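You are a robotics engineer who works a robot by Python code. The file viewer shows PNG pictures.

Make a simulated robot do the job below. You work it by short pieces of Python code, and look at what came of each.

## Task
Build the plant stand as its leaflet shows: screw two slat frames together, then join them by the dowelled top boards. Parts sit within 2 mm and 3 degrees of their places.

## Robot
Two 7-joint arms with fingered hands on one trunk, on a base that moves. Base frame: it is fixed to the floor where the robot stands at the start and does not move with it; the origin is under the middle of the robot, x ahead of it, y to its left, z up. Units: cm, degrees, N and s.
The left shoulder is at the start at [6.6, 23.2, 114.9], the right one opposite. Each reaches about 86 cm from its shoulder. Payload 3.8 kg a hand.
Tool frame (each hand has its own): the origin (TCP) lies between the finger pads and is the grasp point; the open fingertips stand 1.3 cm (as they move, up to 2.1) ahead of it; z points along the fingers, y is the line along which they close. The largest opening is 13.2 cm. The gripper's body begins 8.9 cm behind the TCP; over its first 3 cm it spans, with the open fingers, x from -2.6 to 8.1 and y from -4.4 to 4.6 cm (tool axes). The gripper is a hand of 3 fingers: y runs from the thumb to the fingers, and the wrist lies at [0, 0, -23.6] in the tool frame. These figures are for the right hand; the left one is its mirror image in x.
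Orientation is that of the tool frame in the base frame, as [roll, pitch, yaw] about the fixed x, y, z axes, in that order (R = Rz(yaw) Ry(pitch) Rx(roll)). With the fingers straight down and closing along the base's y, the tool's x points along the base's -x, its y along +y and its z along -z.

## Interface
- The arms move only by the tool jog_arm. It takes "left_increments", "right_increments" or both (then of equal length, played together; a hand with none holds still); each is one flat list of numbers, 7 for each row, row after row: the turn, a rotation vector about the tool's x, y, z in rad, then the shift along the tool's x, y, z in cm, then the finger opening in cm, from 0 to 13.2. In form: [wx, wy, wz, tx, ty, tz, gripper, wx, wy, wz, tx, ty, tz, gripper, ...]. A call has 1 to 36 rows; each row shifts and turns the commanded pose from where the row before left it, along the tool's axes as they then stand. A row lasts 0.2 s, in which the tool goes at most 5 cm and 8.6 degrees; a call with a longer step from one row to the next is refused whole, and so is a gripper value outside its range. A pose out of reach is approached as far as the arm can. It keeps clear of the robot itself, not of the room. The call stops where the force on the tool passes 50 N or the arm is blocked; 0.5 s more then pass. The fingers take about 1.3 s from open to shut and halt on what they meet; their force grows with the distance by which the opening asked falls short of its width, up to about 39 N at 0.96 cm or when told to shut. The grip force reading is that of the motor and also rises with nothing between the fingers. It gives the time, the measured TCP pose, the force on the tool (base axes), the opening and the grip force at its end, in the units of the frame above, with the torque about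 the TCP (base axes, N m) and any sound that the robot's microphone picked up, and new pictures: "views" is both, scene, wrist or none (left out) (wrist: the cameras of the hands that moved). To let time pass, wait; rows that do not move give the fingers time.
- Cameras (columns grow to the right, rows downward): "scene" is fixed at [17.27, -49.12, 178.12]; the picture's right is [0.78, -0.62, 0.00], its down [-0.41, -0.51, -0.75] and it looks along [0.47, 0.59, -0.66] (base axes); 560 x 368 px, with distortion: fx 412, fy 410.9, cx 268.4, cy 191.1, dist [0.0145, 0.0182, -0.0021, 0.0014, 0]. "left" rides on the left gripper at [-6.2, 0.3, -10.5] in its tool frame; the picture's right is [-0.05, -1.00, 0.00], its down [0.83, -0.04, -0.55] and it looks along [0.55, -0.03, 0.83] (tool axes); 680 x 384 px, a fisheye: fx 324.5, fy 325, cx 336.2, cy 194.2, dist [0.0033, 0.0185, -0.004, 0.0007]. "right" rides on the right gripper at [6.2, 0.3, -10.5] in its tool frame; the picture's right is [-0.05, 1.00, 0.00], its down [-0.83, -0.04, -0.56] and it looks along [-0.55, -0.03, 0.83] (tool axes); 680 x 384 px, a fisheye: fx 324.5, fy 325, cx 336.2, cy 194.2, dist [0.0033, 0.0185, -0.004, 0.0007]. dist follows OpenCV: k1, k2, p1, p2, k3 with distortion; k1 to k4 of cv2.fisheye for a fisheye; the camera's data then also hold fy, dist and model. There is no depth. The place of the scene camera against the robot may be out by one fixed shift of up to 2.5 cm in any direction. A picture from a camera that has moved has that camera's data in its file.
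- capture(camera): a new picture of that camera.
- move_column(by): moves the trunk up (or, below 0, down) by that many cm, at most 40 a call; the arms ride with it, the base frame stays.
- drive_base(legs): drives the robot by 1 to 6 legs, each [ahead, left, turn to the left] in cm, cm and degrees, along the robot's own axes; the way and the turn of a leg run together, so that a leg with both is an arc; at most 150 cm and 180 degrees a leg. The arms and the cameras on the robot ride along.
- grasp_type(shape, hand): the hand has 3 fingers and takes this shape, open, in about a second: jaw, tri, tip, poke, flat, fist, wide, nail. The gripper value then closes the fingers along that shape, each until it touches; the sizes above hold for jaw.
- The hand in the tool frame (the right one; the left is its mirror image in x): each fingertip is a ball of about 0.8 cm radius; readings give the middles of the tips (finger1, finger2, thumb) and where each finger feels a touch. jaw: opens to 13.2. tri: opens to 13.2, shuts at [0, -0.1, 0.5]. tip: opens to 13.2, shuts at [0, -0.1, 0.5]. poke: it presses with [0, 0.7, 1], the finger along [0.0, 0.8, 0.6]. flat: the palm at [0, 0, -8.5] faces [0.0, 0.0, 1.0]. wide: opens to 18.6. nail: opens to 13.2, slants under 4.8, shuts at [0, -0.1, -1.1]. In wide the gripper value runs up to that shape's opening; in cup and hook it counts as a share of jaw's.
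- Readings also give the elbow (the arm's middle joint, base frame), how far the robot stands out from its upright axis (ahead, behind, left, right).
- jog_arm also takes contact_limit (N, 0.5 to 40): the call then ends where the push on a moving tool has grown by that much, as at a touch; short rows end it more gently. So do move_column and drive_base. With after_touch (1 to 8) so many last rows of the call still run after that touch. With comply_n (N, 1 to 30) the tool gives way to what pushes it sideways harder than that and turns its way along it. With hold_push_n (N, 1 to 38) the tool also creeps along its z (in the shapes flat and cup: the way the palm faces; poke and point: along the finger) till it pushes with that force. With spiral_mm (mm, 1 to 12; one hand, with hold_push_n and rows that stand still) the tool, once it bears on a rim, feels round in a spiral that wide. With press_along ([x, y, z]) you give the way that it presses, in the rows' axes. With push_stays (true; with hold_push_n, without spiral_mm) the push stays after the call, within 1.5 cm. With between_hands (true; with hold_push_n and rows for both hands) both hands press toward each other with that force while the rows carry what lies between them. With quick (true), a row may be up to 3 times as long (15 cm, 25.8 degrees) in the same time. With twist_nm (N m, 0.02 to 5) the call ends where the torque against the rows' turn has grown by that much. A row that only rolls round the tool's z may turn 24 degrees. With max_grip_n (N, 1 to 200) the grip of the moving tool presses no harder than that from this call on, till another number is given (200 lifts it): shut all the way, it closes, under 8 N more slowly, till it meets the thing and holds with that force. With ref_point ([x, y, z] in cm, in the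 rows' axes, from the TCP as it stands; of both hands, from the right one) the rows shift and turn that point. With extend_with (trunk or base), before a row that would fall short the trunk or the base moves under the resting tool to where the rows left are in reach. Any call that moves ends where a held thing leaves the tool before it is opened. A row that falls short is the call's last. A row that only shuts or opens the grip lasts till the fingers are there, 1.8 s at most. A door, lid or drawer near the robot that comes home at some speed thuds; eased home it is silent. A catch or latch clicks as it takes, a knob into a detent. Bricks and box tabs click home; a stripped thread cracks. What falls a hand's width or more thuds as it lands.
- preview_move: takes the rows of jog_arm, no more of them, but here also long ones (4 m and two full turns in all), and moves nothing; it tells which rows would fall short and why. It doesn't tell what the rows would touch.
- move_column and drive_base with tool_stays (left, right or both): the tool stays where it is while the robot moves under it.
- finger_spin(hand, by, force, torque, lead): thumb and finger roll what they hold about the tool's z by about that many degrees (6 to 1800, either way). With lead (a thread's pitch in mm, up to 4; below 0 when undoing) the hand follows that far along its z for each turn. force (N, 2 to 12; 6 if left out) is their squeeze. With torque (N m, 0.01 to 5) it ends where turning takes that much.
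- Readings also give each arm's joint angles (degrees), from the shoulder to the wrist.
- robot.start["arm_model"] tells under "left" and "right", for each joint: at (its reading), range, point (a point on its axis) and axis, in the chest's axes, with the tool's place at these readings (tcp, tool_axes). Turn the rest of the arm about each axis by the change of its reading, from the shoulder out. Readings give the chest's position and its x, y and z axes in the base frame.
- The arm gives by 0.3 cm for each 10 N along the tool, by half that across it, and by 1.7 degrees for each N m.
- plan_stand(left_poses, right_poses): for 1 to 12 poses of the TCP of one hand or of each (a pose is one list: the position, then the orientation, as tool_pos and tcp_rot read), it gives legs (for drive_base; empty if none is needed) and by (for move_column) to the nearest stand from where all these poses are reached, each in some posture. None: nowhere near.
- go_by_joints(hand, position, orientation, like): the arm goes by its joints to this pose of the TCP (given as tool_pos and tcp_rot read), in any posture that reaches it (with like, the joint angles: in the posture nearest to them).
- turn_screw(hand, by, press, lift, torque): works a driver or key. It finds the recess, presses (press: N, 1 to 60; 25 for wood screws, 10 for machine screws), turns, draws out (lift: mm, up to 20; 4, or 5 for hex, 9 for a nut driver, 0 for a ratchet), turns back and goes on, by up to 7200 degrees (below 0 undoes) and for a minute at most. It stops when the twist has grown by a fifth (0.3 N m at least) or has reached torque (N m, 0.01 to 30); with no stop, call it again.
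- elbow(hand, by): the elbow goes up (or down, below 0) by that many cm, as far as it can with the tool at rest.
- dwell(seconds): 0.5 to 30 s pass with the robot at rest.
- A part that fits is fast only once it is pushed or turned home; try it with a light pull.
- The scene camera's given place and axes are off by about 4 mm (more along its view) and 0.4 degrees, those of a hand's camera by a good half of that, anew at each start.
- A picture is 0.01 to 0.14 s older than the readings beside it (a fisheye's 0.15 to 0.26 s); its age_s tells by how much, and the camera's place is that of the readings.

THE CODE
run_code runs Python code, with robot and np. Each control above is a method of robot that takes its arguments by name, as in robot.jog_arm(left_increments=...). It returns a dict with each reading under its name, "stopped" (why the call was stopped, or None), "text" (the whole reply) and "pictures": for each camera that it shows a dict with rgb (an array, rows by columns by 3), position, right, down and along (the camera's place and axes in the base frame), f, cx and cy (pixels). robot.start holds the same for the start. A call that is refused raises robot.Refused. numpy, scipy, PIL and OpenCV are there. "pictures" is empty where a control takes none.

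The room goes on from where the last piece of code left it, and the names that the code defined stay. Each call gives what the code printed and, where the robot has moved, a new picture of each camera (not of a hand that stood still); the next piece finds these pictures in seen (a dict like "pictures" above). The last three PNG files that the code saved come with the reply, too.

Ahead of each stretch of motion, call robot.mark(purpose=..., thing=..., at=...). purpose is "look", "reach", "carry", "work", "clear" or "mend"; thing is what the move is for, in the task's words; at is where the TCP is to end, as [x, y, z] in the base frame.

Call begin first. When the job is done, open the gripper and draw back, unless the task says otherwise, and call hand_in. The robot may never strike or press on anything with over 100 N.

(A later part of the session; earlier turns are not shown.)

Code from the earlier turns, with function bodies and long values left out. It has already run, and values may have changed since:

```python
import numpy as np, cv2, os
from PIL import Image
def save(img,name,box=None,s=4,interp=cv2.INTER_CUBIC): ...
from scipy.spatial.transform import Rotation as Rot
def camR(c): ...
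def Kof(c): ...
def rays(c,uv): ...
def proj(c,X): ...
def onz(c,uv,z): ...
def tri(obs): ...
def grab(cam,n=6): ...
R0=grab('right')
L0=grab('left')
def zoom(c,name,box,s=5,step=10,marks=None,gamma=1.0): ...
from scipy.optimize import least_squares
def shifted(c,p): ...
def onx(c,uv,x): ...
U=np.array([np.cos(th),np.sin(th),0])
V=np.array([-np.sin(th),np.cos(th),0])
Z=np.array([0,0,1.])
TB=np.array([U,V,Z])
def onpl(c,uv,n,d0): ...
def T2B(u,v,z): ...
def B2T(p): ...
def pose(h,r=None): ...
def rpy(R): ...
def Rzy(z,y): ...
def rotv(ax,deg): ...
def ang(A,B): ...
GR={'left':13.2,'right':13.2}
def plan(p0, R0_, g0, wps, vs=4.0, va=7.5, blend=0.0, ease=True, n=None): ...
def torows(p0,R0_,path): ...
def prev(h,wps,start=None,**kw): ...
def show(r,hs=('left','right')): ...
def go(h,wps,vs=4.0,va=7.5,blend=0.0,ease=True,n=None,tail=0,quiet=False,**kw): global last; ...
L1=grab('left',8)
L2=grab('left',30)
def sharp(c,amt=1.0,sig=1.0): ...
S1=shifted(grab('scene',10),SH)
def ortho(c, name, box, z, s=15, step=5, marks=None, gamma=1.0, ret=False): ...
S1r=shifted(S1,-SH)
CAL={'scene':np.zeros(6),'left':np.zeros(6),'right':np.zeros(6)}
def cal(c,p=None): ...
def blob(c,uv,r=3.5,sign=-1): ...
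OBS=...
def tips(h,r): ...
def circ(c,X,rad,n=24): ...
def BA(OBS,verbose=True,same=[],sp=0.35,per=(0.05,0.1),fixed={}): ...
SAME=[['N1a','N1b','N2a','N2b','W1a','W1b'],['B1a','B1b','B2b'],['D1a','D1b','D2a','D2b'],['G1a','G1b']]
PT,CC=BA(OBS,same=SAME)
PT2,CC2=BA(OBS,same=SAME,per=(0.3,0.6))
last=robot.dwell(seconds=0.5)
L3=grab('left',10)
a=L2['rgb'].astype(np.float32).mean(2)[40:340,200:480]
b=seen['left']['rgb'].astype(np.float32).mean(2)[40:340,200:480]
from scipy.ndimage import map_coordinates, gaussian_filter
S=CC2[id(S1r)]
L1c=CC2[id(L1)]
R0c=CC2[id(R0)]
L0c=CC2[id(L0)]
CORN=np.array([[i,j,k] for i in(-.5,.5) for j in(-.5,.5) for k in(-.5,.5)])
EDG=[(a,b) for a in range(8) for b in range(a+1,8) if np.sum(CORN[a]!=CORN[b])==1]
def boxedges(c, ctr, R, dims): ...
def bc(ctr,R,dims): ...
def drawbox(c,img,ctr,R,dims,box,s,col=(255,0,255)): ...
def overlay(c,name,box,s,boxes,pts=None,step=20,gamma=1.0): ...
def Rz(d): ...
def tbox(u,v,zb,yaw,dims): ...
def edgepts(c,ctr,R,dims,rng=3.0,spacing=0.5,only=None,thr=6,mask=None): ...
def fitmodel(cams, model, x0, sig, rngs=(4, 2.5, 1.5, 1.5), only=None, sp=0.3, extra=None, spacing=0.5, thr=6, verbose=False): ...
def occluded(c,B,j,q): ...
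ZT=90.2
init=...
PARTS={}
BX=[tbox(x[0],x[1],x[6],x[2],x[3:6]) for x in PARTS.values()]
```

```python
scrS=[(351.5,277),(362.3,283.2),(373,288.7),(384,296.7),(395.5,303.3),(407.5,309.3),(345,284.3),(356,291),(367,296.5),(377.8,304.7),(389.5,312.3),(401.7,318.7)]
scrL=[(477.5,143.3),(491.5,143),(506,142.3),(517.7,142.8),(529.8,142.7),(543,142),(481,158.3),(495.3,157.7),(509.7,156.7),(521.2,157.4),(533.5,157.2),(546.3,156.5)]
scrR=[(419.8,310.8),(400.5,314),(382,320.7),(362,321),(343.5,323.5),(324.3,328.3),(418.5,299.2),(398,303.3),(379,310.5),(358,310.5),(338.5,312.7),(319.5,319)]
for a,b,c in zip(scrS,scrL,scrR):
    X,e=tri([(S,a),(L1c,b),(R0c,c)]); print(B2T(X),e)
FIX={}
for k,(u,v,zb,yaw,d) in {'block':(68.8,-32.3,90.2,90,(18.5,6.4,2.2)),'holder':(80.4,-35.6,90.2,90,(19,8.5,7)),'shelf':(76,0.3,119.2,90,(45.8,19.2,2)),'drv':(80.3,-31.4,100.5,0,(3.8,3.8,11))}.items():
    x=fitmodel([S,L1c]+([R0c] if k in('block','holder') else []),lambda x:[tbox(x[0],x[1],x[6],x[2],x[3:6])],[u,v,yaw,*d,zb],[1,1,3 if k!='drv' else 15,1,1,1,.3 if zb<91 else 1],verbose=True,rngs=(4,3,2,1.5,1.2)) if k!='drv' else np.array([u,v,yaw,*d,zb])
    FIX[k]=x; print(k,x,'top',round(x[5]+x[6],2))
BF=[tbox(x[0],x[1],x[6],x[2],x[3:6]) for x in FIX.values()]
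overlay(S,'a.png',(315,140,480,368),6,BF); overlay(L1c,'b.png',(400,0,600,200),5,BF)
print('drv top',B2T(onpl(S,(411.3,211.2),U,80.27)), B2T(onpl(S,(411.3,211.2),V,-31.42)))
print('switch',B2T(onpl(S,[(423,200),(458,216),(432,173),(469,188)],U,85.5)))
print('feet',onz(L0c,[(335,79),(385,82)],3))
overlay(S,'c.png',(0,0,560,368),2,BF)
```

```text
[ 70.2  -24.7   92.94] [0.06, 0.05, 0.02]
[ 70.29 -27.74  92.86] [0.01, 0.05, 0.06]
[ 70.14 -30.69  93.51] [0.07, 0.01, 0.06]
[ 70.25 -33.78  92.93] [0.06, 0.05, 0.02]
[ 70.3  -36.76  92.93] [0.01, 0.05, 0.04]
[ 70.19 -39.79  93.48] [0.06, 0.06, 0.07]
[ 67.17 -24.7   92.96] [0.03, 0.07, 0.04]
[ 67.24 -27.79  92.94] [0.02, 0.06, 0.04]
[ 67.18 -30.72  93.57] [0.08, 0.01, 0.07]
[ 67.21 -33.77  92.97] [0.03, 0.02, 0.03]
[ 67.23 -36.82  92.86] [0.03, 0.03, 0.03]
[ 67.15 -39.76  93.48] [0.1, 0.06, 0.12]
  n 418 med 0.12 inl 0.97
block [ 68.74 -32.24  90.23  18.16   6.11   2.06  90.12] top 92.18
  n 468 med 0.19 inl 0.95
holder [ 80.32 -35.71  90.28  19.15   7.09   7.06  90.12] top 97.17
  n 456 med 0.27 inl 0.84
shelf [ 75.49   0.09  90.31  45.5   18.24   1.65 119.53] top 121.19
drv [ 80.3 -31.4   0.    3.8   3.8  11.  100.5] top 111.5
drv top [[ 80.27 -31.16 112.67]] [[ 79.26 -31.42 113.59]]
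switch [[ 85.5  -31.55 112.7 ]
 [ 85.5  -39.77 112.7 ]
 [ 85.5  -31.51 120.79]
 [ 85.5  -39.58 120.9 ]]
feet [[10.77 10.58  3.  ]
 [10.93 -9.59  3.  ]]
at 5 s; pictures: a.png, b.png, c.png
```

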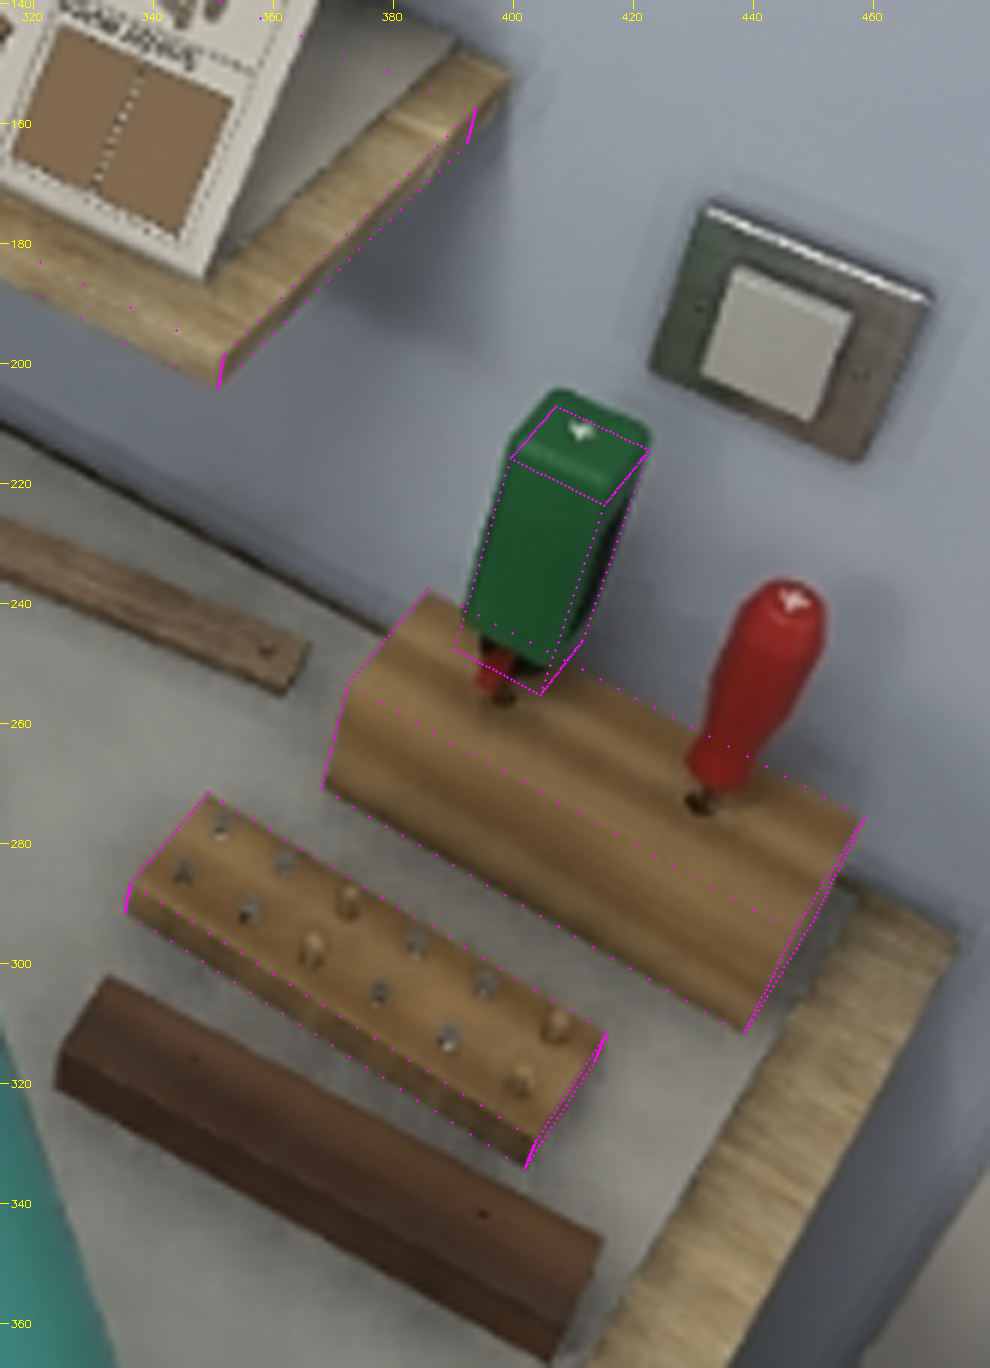

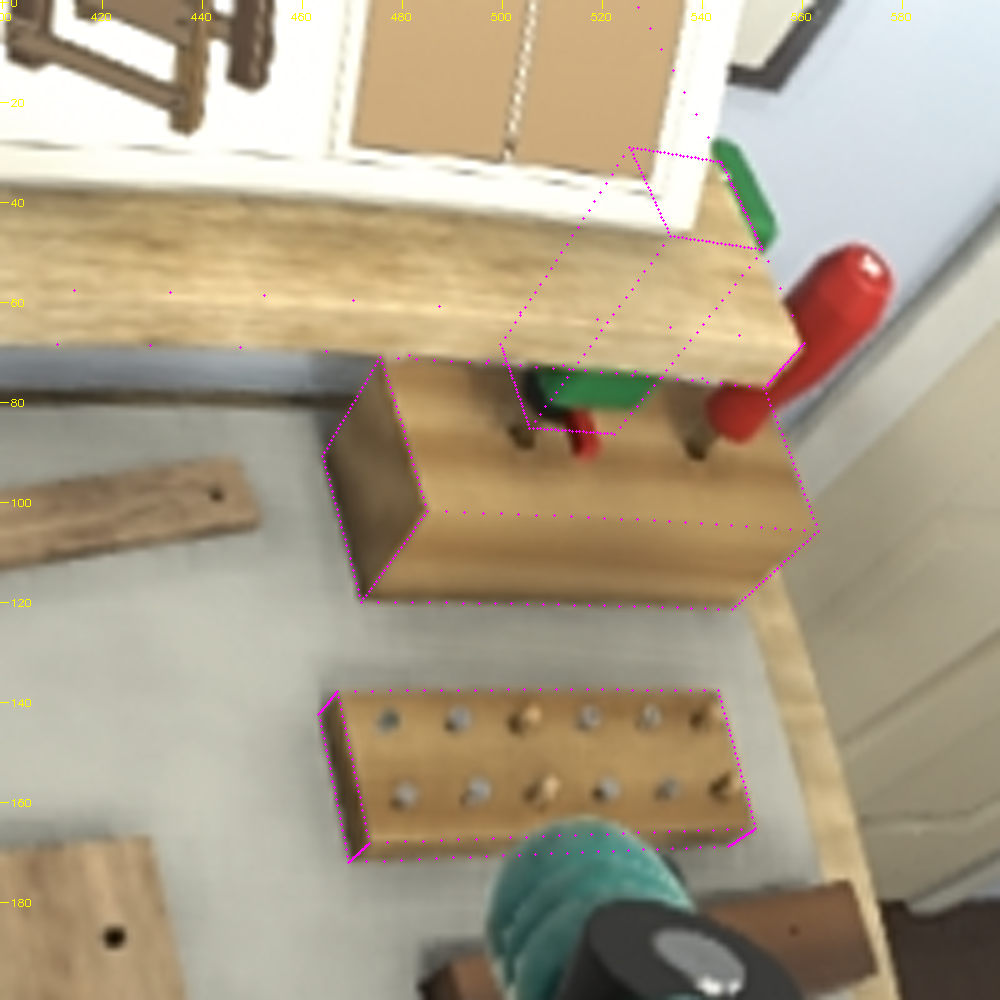

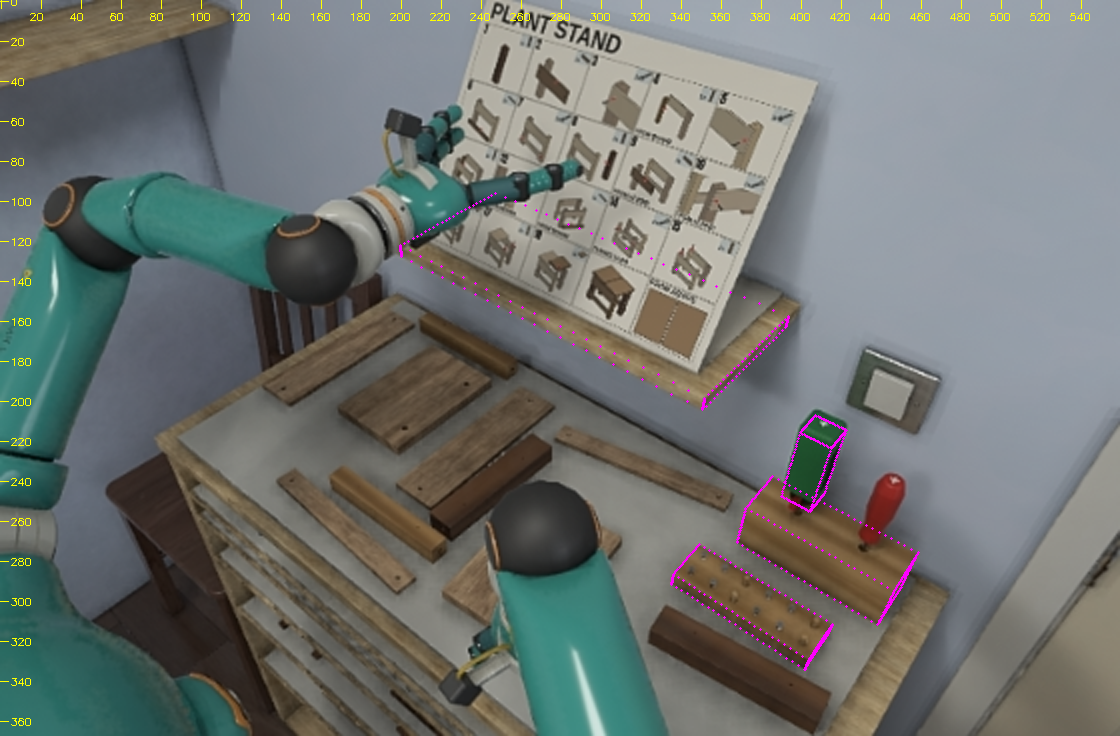

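```python
AM=robot.start['arm_model']
def chest(r=None):
    r=r or last; M=np.array(r['chest axes']).T; u,s,vt=np.linalg.svd(M); return np.array(r['chest position']),u@vt
def fk(h,q,ch=None,allp=False):
    m=AM[h]; cp,cR=ch or chest(); R=np.eye(3); t=np.zeros(3); pts=[]; axs=[]
    for i in range(7):
        a=np.array(m['axis'][i]); a=a/np.linalg.norm(a); p=np.array(m['point'][i])
        pts.append(cp+cR@(R@p+t)); axs.append(cR@R@a)
        Ri=Rot.from_rotvec(a*np.radians(q[i]-m['at'][i])).as_matrix()
        t=R@(p-Ri@p)+t; R=R@Ri
    P=cp+cR@(R@np.array(m['tcp'])+t); Q=cR@R@np.array(m['tool_axes']).T
    return (P,Q,np.array(pts),np.array(axs)) if allp else (P,Q)
for h in('left','right'):
    P,Q=fk(h,last[h+'_joint angles']); p,R=pose(h); print(h,P-p,ang(Q,R))
def ik(h,p,R,q0,ch=None,iters=60,mid=0.02):
    lo,hi=np.array(AM[h]['range']).T; q=np.array(q0,float); c=(lo+hi)/2; w=(hi-lo)/2
    for it in range(iters):
        P,Q,pts,axs=fk(h,q,ch,True)
        e=np.r_[(p-P)/25,Rot.from_matrix(R@Q.T).as_rotvec()]
        J=np.vstack([np.cross(axs,P-pts).T/25,axs.T])
        W=np.ones(7)
        for k in range(2):
            Jw=J*W; Jp=Jw.T@np.linalg.inv(Jw@Jw.T+2e-4*np.eye(6))
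            dq=Jp@e+(np.eye(7)-Jp@Jw)@(-mid*10*((q-c)/w)**7*W)*(it<iters-8)
            dq=np.degrees(dq)*W; bad=((q<=lo+1.01)&(dq<0))|((q>=hi-1.01)&(dq>0)); W=W*(~bad)
            if not bad.any(): break
        dq=dq*W; dq*=min(1,12/max(abs(dq).max(),1e-9)); q=np.clip(q+dq,lo+1,hi-1)
    P,Q,pts,axs=fk(h,q,ch,True)
    return q,np.linalg.norm(P-p),ang(Q,R),pts[3]
def Rdown(xdir,tilt=0,toward=None):
    # tool z down, tool x along xdir; then lean so that the wrist goes toward 'toward' by tilt degrees
    x=np.array(xdir,float); x/=np.linalg.norm(x); z=-Z; R=np.array([x,np.cross(z,x),z]).T
    if tilt: R=rotv(np.cross(Z,toward),tilt)@R
    return R
def P6(p,R): return [float(a) for a in list(p)+list(rpy(R))]
r=robot.plan_stand(right_poses=[P6(T2B(80.3,-31.4,108),Rdown(-U)),P6(T2B(80.3,-31.4,117),Rdown(-U)),P6(T2B(70,-25,110),Rdown(-V)),P6(T2B(45,-43,110),Rdown(-V))]); print(r['text'])
r=robot.plan_stand(left_poses=[P6(T2B(82.3,28.7,92),Rdown(V))]); print(r['text'])
r=robot.plan_stand(right_poses=[P6(T2B(80.3,-31.4,108),Rdown(-U))]); print(r['text'])
print('wall',B2T(onz(S,(399.5,152),121.2)))
p1=T2B(51.19,2.32,132.64); R1=Rot.from_euler('xyz',[176.4,50.9,-176.5],degrees=True).as_matrix(); print((L1['position']-p1)@R1)
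zoom(L0,'a.png',(200,20,520,384),3,20); zoom(R0,'b.png',(150,0,680,180),3,20)
```

```text
left [0.18 0.06 0.06] 0.05545331662235408
right [ 0.11 -0.01 -0.02] 0.050690623015375254
legs: [[22.5, 0.0, 0.0], [0.0, 0.0, 30.0]]
by: 0.0
legs: [[22.5, 7.5, 0.0]]
by: 0.0
legs: [[22.5, 0.0, 0.0], [0.0, 0.0, 30.0]]
by: 0.0
wall [[ 87.57 -22.57 121.2 ]]
[ -6.41   0.29 -10.55]
at 5 s; pictures: scene, a.png, b.png
```

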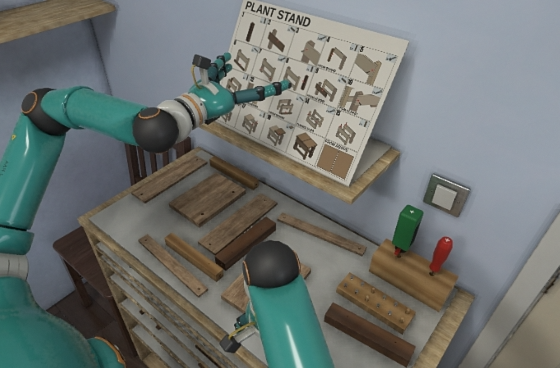

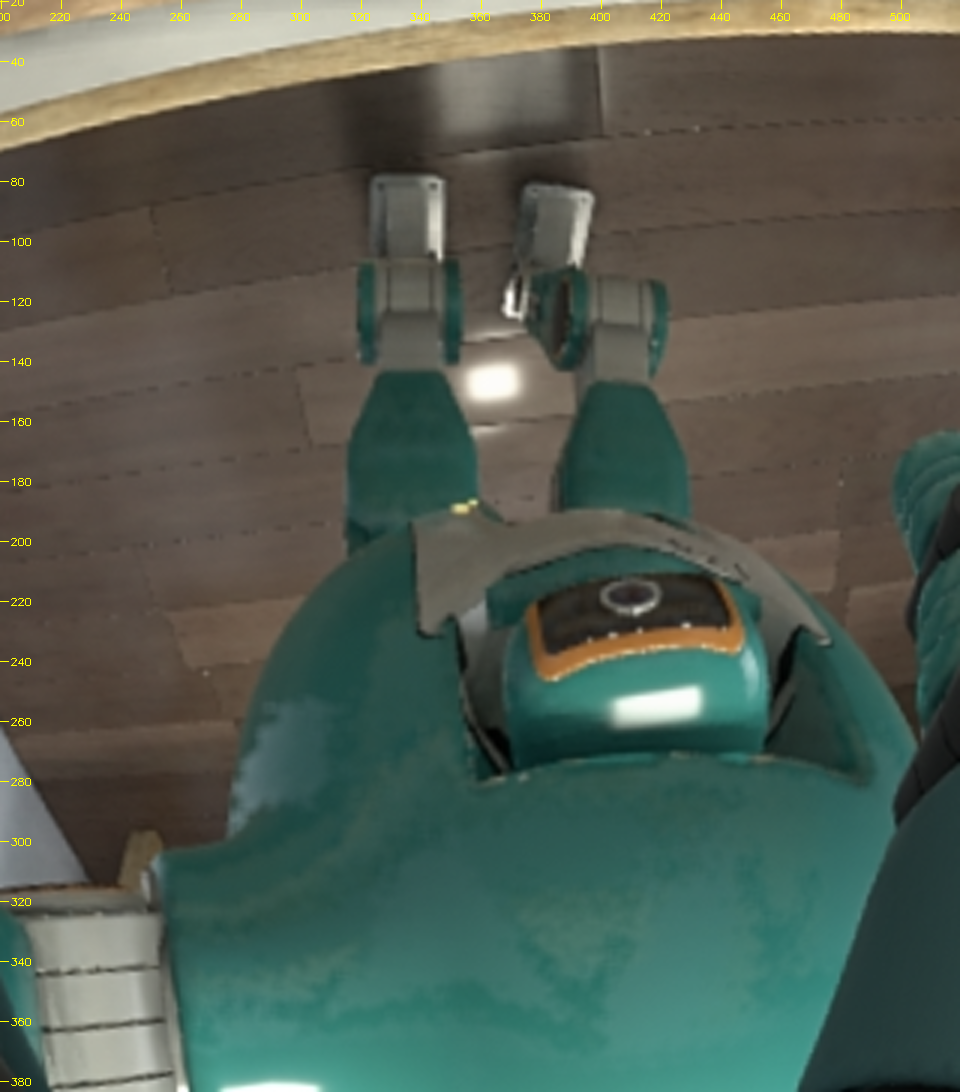

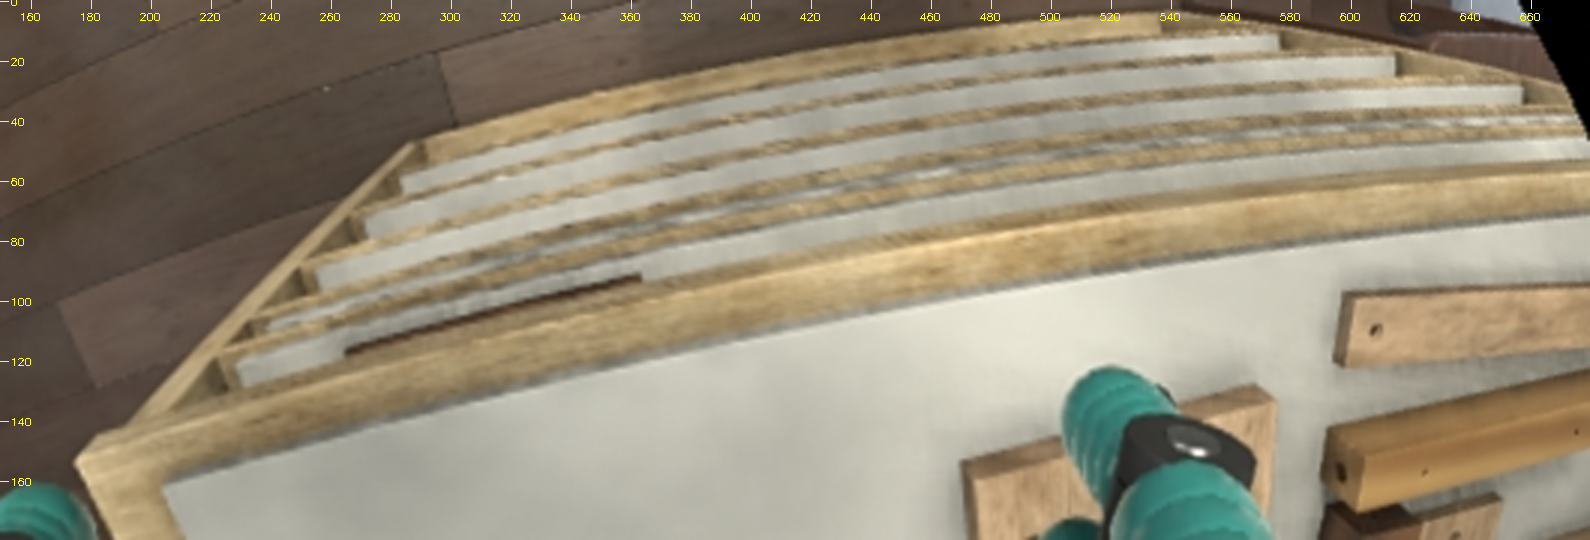

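```python
print('mat',B2T(onz(R0c,[(203,162),(440,104),(670,71),(250,246),(305,345)],ZT)))
print('wood',B2T(onz(R0c,[(175,153),(440,84),(660,59)],ZT-0.2)))
print('floor things',onz(L0c,[(590,230),(620,283),(585,185),(650,268),(640,60),(630,150),(125,95),(245,300)],0))
for z in(40,55,70): print('knee',onz(L0c,[(335,106)],z))
CH0=chest(robot.start)
def standch(u,v,hd=11.1):
    R=Rz(hd); return T2B(u,v,0)+R@CH0[0],R@CH0[1]
def best_ik(h,p,R,ch,seeds=None):
    out=[]
    q0=np.array(robot.start[h+'_joint angles'],float)
    for j7 in(-120,0,120):
        q=q0.copy(); q[6]=j7; r=ik(h,p,R,q,ch); out.append(r)
    out.sort(key=lambda r:(round(r[1]+r[2]*.3,1),abs(r[0][6])))
    return out[0]
def test(ch,L):
    for nm,h,T,R in L:
        q,e,a,el=best_ik(h,T2B(*T),R,ch); print('%-10s'%nm,h[0],q.round(0),round(e,1),round(a,1),'elbow',B2T(el).round(0))
LA=[('D2 pick+','right',(60,-35.3,93),Rdown(V)),('D2 pick-','right',(60,-35.3,93),Rdown(-V)),('D2 put','right',(51,-20,93),Rdown(U)),('D2 put-','right',(51,-20,93),Rdown(-U)),
('drv','right',(80.3,-31.4,108),Rdown(-U)),('drv up','right',(80.3,-31.4,116),Rdown(-U)),('screw','right',(70.2,-24.7,110),Rdown(-V)),('hole','right',(57,-20,112),Rdown(-V)),('hole','right',(45.5,-43.5,112),Rdown(-V)),('hole','right',(45.5,-20,112),Rdown(-V)),
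('G1 pick','left',(49.3,12,93),Rdown(V)),('G1 pick-','left',(49.3,12,93),Rdown(-V)),('G1 put','left',(51,-43.6,93),Rdown(-U)),('G1 put+','left',(51,-43.6,93),Rdown(U)),('W1 pick','left',(61,12,92),Rdown(-U)),('W1 put','left',(57,-25,95),Rdown(-V)),('hold','left',(44,-43.6,95),Rdown(U))]
test(standch(19,-20),LA)
```

```text
mat [[ 39.97 -46.28  90.2 ]
 [ 39.8  -19.09  90.2 ]
 [ 39.54  16.78  90.2 ]
 [ 53.47 -45.79  90.2 ]
 [ 80.1  -46.56  90.2 ]]
wood [[ 37.92 -49.46  90.  ]
 [ 37.71 -18.77  90.  ]
 [ 37.8   14.28  90.  ]]
floor things [[ -66.37 -166.67    0.  ]
 [-129.41 -255.57    0.  ]
 [ -31.97 -139.98    0.  ]
 [-113.96 -292.33    0.  ]
 [  47.   -148.32    0.  ]
 [  -5.06 -167.76    0.  ]
 [   4.57  109.78    0.  ]
 [-135.64   64.13    0.  ]]
knee [[11.42 10.49 40.  ]]
knee [[16.36 10.7  55.  ]]
knee [[21.29 10.91 70.  ]]
D2 pick+   r [ 111.   69.  -83.  122.  -81.   81. -103.] 0.0 0.0 elbow [ 50. -63. 121.]
D2 pick-   r [116.  69. -88. 122. -79.  78.  76.] 0.0 0.0 elbow [ 50. -63. 122.]
D2 put     r [125.  42. -88. 124. -78.  74.  16.] 0.0 0.0 elbow [ 56. -48. 124.]
D2 put-    r [ 169.   24. -134.  123.  -29.   30.  157.] 0.0 0.0 elbow [ 43. -35. 141.]
drv        r [ 133.   40. -101.   52.  -58.   93.  126.] 0.0 0.0 elbow [ 55. -47. 128.]
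drv up     r [ 139.   33. -105.   32.  -54.  104.  117.] 0.0 0.0 elbow [ 54. -42. 131.]
screw      r [138.  46. -92.  78. -59.  92.  59.] 0.0 0.0 elbow [ 53. -49. 131.]
hole       r [141.  47. -82. 101. -55.  91.  84.] 0.0 0.0 elbow [ 51. -49. 133.]
hole       r [134.  96. -66. 136. -45. 101.  76.] 0.0 0.0 elbow [ 36. -71. 128.]
hole       r [142.  48. -70. 118. -50.  89. 104.] 0.0 0.0 elbow [ 51. -49. 134.]
G1 pick    l [  65.  110.  -42.  142.  -77.   77. -125.] 0.0 0.0 elbow [ 30.  34. 123.]
G1 pick-   l [ 62. 110. -40. 142. -77.  77.  55.] 0.0 0.0 elbow [ 30.  34. 123.]
G1 put     l [134.   1. -88.  73. -68.  76.   7.] 0.0 0.0 elbow [ 52. -14. 123.]
G1 put+    l [ 161.   -6. -119.   72.  -20.   55.  163.] 0.0 0.0 elbow [ 42. -19. 131.]
W1 pick    l [ 92.  92. -70. 120. -82.  82. -41.] 0.0 0.0 elbow [ 39.  32. 119.]
W1 put     l [128.  34. -89. 105. -73.  76.  94.] 0.0 0.0 elbow [ 56.   4. 125.]
hold       l [ 129.   -2.  -75.   82.  -79.   86. -159.] 0.0 0.0 elbow [ 52. -15. 120.]
at 5 s; pictures: none, as the robot has not moved
```

```python
def basepose(r=None):
    r=r or last; x,y,h=r['robot x, y, heading']; return np.array([x,y,0.]),Rz(h)
def from_stand(st,p,R):
    # pose given for a future stand (u,v,heading) -> the like pose at the present stand
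    b,Rb=basepose(); b2=T2B(st[0],st[1],0); R2=Rz(st[2])
    return b+Rb@R2.T@(p-b2),Rb@R2.T@R
def prevs(h,st,L,**kw):
    return prev(h,[(*from_stand(st,T2B(*T),R),None) for T,R in L],**kw)
stA=(20,-21,11.1)
print(prevs('left',stA,[((49.3,13,106),Rdown(V)),((49.3,13,93),Rdown(V)),((49.3,13,102),Rdown(V)),((51,-43.6,100),Rdown(-U)),((51,-43.6,93),Rdown(-U))]))
print(prevs('right',stA,[((60,-35.3,105),Rdown(-V)),((60,-35.3,93),Rdown(-V)),((51,-20,100),Rdown(U)),((51,-20,93),Rdown(U)),((60,-35,120),Rdown(-V)),((80.3,-31.4,117),Rdown(-U)),((80.3,-31.4,108),Rdown(-U))]))
print(from_stand(stA,T2B(49.3,13,106),Rdown(V))[0])
```

```text
left hand would fall short: row 4, 5 (row 4: the arm would meet the other arm; short by 7.1 cm and 12.0 degrees; the last pose is in reach with the trunk moved by 5.0 cm; with extend_with the robot looks for a place from which the rows are in reach)
left fingertips at the last pose, as now bent (base frame): [[32.6, -15.3, 92.4], [30.2, -15.3, 92.4], [31.4, -30.2, 92.6]]
every row is in reach
right fingertips at the last pose, as now bent (base frame): [[59.2, -3.1, 107.5], [61.6, -3.1, 107.5], [60.4, -18.0, 107.6]]
[ 29.4   33.88 106.  ]
at 5 s; pictures: scene
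```

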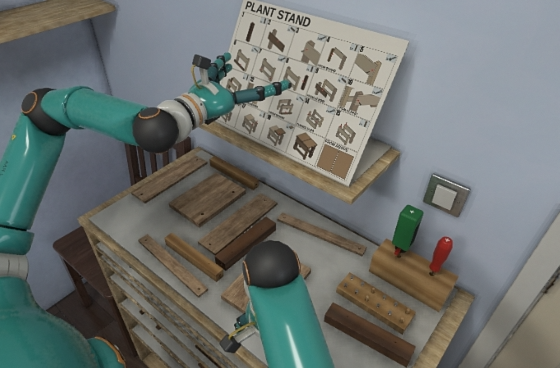

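```python
LOG=[]
def snap(h,n=8):
    c=grab(h,n); c['kind']=h
    if h!='scene':
        c['tool']=pose(h); c['q']=last[h+'_joint angles']; c['tips']=np.array(last[h+'_fingertips']); c['ch']=chest(); LOG.append(c)
    return c
def go2(W,vs=4.0,va=7.5,blend=0.0,tail=0,quiet=False,n=None,**kw):
    global last
    st={h:pose(h) for h in W}
    if n is None: n=max(len(plan(*st[h],GR[h],W[h],vs,va,blend)) for h in W)
    paths={h:plan(*st[h],GR[h],W[h],vs,va,blend,True,n) for h in W}
    rows={h:torows(*st[h],paths[h]+[paths[h][-1]]*tail) for h in W}
    for i in range(0,7*(n+tail),252):
        last=robot.jog_arm(**{h+'_increments':rows[h][i:i+252] for h in W},**kw)
        if last['stopped']: break
    for h in W:
        GR[h]=paths[h][-1][2]; p,R=pose(h)
        if not quiet: show(last,(h,)); print('  err',B2T(p-paths[h][-1][0]),round(ang(R,paths[h][-1][1]),2),'t',last['time_s'])
    return last
def mark(purpose,thing,p): robot.mark(purpose=purpose,thing=thing,at=[round(float(a),1) for a in p])
def ptext(r=None):
    t=(r or last)['text'].split('\n'); keys=('time_s','left_','right_','trunk','robot x','stands','chest','left joints','right joints')
    print('\n'.join(l for l in t if not l.startswith(keys) or 'touch' in l))
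RD2=Rz(6.7)@Rdown(-V)
pl,Rl=from_stand(stA,T2B(49.3,12,106),Rdown(V)); pr,Rr=from_stand(stA,T2B(60,-35.3,106),RD2)
mark('reach','dark leg',T2B(60,-35.3,106))
go2({'left':[(pl,Rl,6.0)],'right':[(pr,Rr,7.0)]},tail=2)
La=snap('left'); Ra=snap('right'); Sa=snap('scene')
print(last['left_fingertips'],last['right_fingertips']); print(last['stands out'])
b=T2B(stA[0],stA[1],0)-basepose()[0]; print(b)
```

```text
left T [ 35.51  26.64 105.89] rot [179.7, 0.3, 90.0] F [0.0, -0.3, 0.1] w 5.91 gf 0.0 J [131.7, 113.8, -83.8, 135.8, -60.0, 98.2, -128.5]
  err [ 0.33  0.04 -0.11] 0.42 t 9.1
right T [ 36.54 -21.97 106.13] rot [179.9, -0.1, -83.5] F [-0.6, -0.1, 0.5] w 6.95 gf 0.0 J [116.0, 67.7, -63.7, 116.3, -67.3, 100.0, 71.6]
  err [-0.03 -0.1   0.13] 0.25 t 9.1
[[-1.21, 3.62, 0.51], [1.17, 3.69, 0.45], [0.04, -3.93, 0.48]] [[1.27, 4.3, 0.52], [-1.21, 4.22, 0.52], [0.02, -4.41, 0.4]]
[47.7, 28.0, 61.7, 48.8]
[ 23.57 -16.64   0.  ]
at 9 s; pictures: scene, right, left
```

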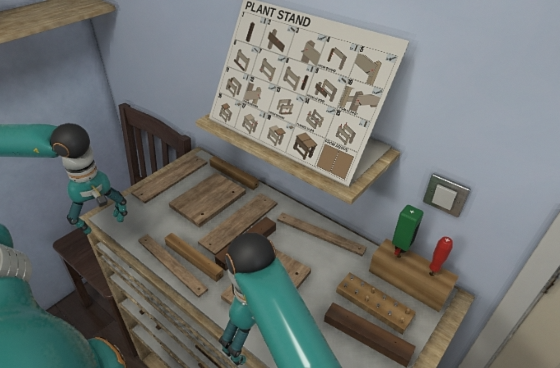

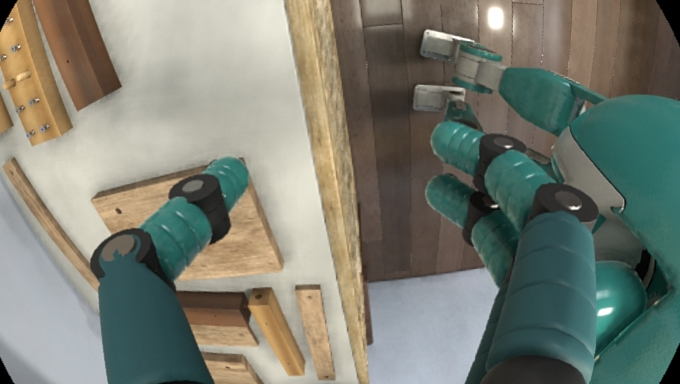

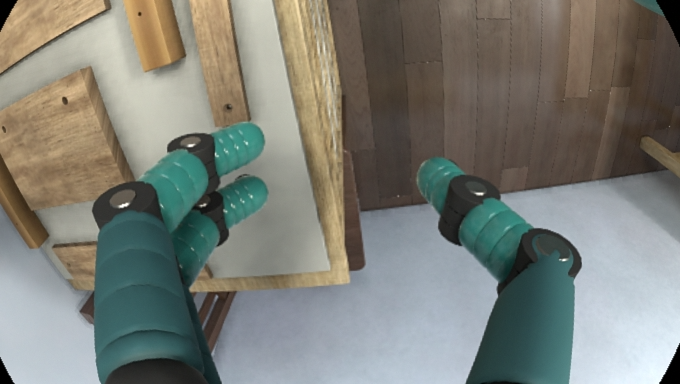

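```python
kn,e=tri([(cal(Ra),(457,66)),(L0c,(404,111))]); print('knee',kn,e)
Y=np.array([0,1.,0]); print('chest',onpl(cal(Ra),[(552,145),(566,128),(600,100),(640,95)],Y,-8))
if kn[0]<15:
    last=robot.drive_base(legs=[[21.85,-18.84,11.1]])
    show(last); print(last['robot x, y, heading'],B2T(basepose()[0]),last['time_s']); ptext()
```

```text
knee [12.09 -9.48 43.39] [0.34, 0.34]
chest [[  11.69   -8.     83.43]
 [   2.36   -8.     74.67]
 [ -42.93   -8.     36.56]
 [-150.51   -8.    -32.42]]
left T [ 49.8   11.81 105.82] rot [179.9, 0.1, 101.1] F [0.2, 0.5, 0.2] w 5.93 gf 0.0 J [131.7, 113.4, -83.8, 135.6, -59.9, 98.5, -128.3]
right T [ 60.15 -35.66 106.02] rot [179.9, -0.1, -72.5] F [-0.7, -0.9, -0.9] w 6.95 gf 0.0 J [116.0, 67.8, -63.7, 116.3, -67.3, 100.0, 71.6]
[23.61, -17.01, 11.1] [ 19.89 -21.24   0.  ] 11.8
at 12 s; pictures: scene, right, left
```

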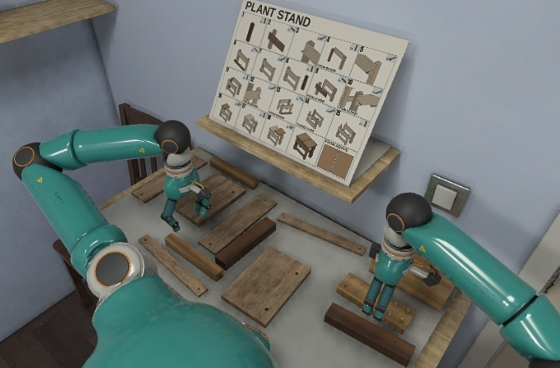

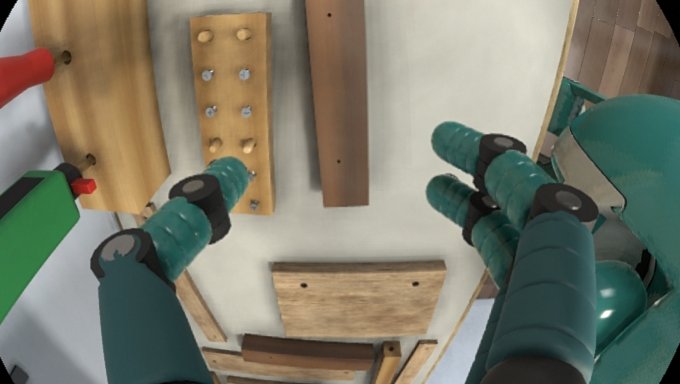

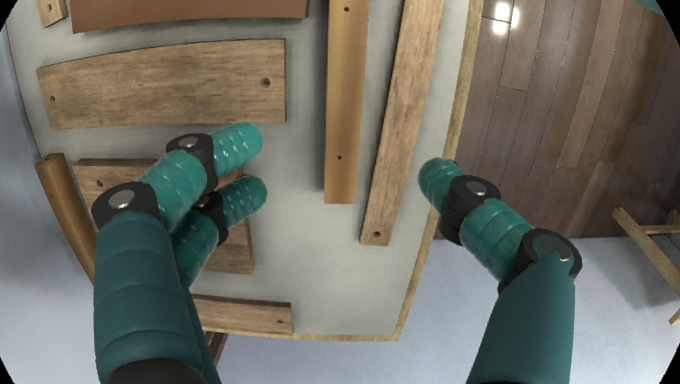

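```python
Lb=snap('left',10); Rb=snap('right',10); Sb=snap('scene')
def camoff(c):
    p,R=c['tool']; return (c['position']-p)@R, R.T@camR(c)
for c in LOG:
    if 'tool' in c:
        o,M=camoff(c); P,Q=fk(c['kind'],c['q'],c['ch']); print(c['kind'],o,Rot.from_matrix(M).as_euler('xyz',degrees=True),'fk',(c['position']-P)@Q,Rot.from_matrix(Q.T@camR(c)).as_euler('xyz',degrees=True))
PT=dict(PT2); PT['B2a']=T2B(49.6,-13.85,91.97)
allp=np.array(list(PT.values()))
for c,n in((Lb,'a.png'),(Rb,'b.png')): overlay(cal(c),n,(0,0,680,384),2.3,BX,allp)
overlay(cal(La),'c.png',(0,0,360,384),2.5,BX,allp)
```

```text
left [ -6.27   0.25 -10.5 ] [-33.65  -0.01 -93.03] fk [ -6.19   0.47 -10.68] [-33.72   0.14 -92.91]
right [  6.12   0.41 -10.48] [-33.67  -0.16  92.97] fk [  6.2    0.28 -10.69] [-33.71  -0.05  93.02]
left [ -6.32   0.42 -10.57] [-33.75   0.07 -92.99] fk [ -6.17   0.42 -10.46] [-33.78   0.09 -92.96]
right [  6.22   0.35 -10.49] [-33.74  -0.03  92.97] fk [  6.12   0.33 -10.39] [-33.76   0.09  92.92]
at 12 s; pictures: a.png, b.png, c.png
```

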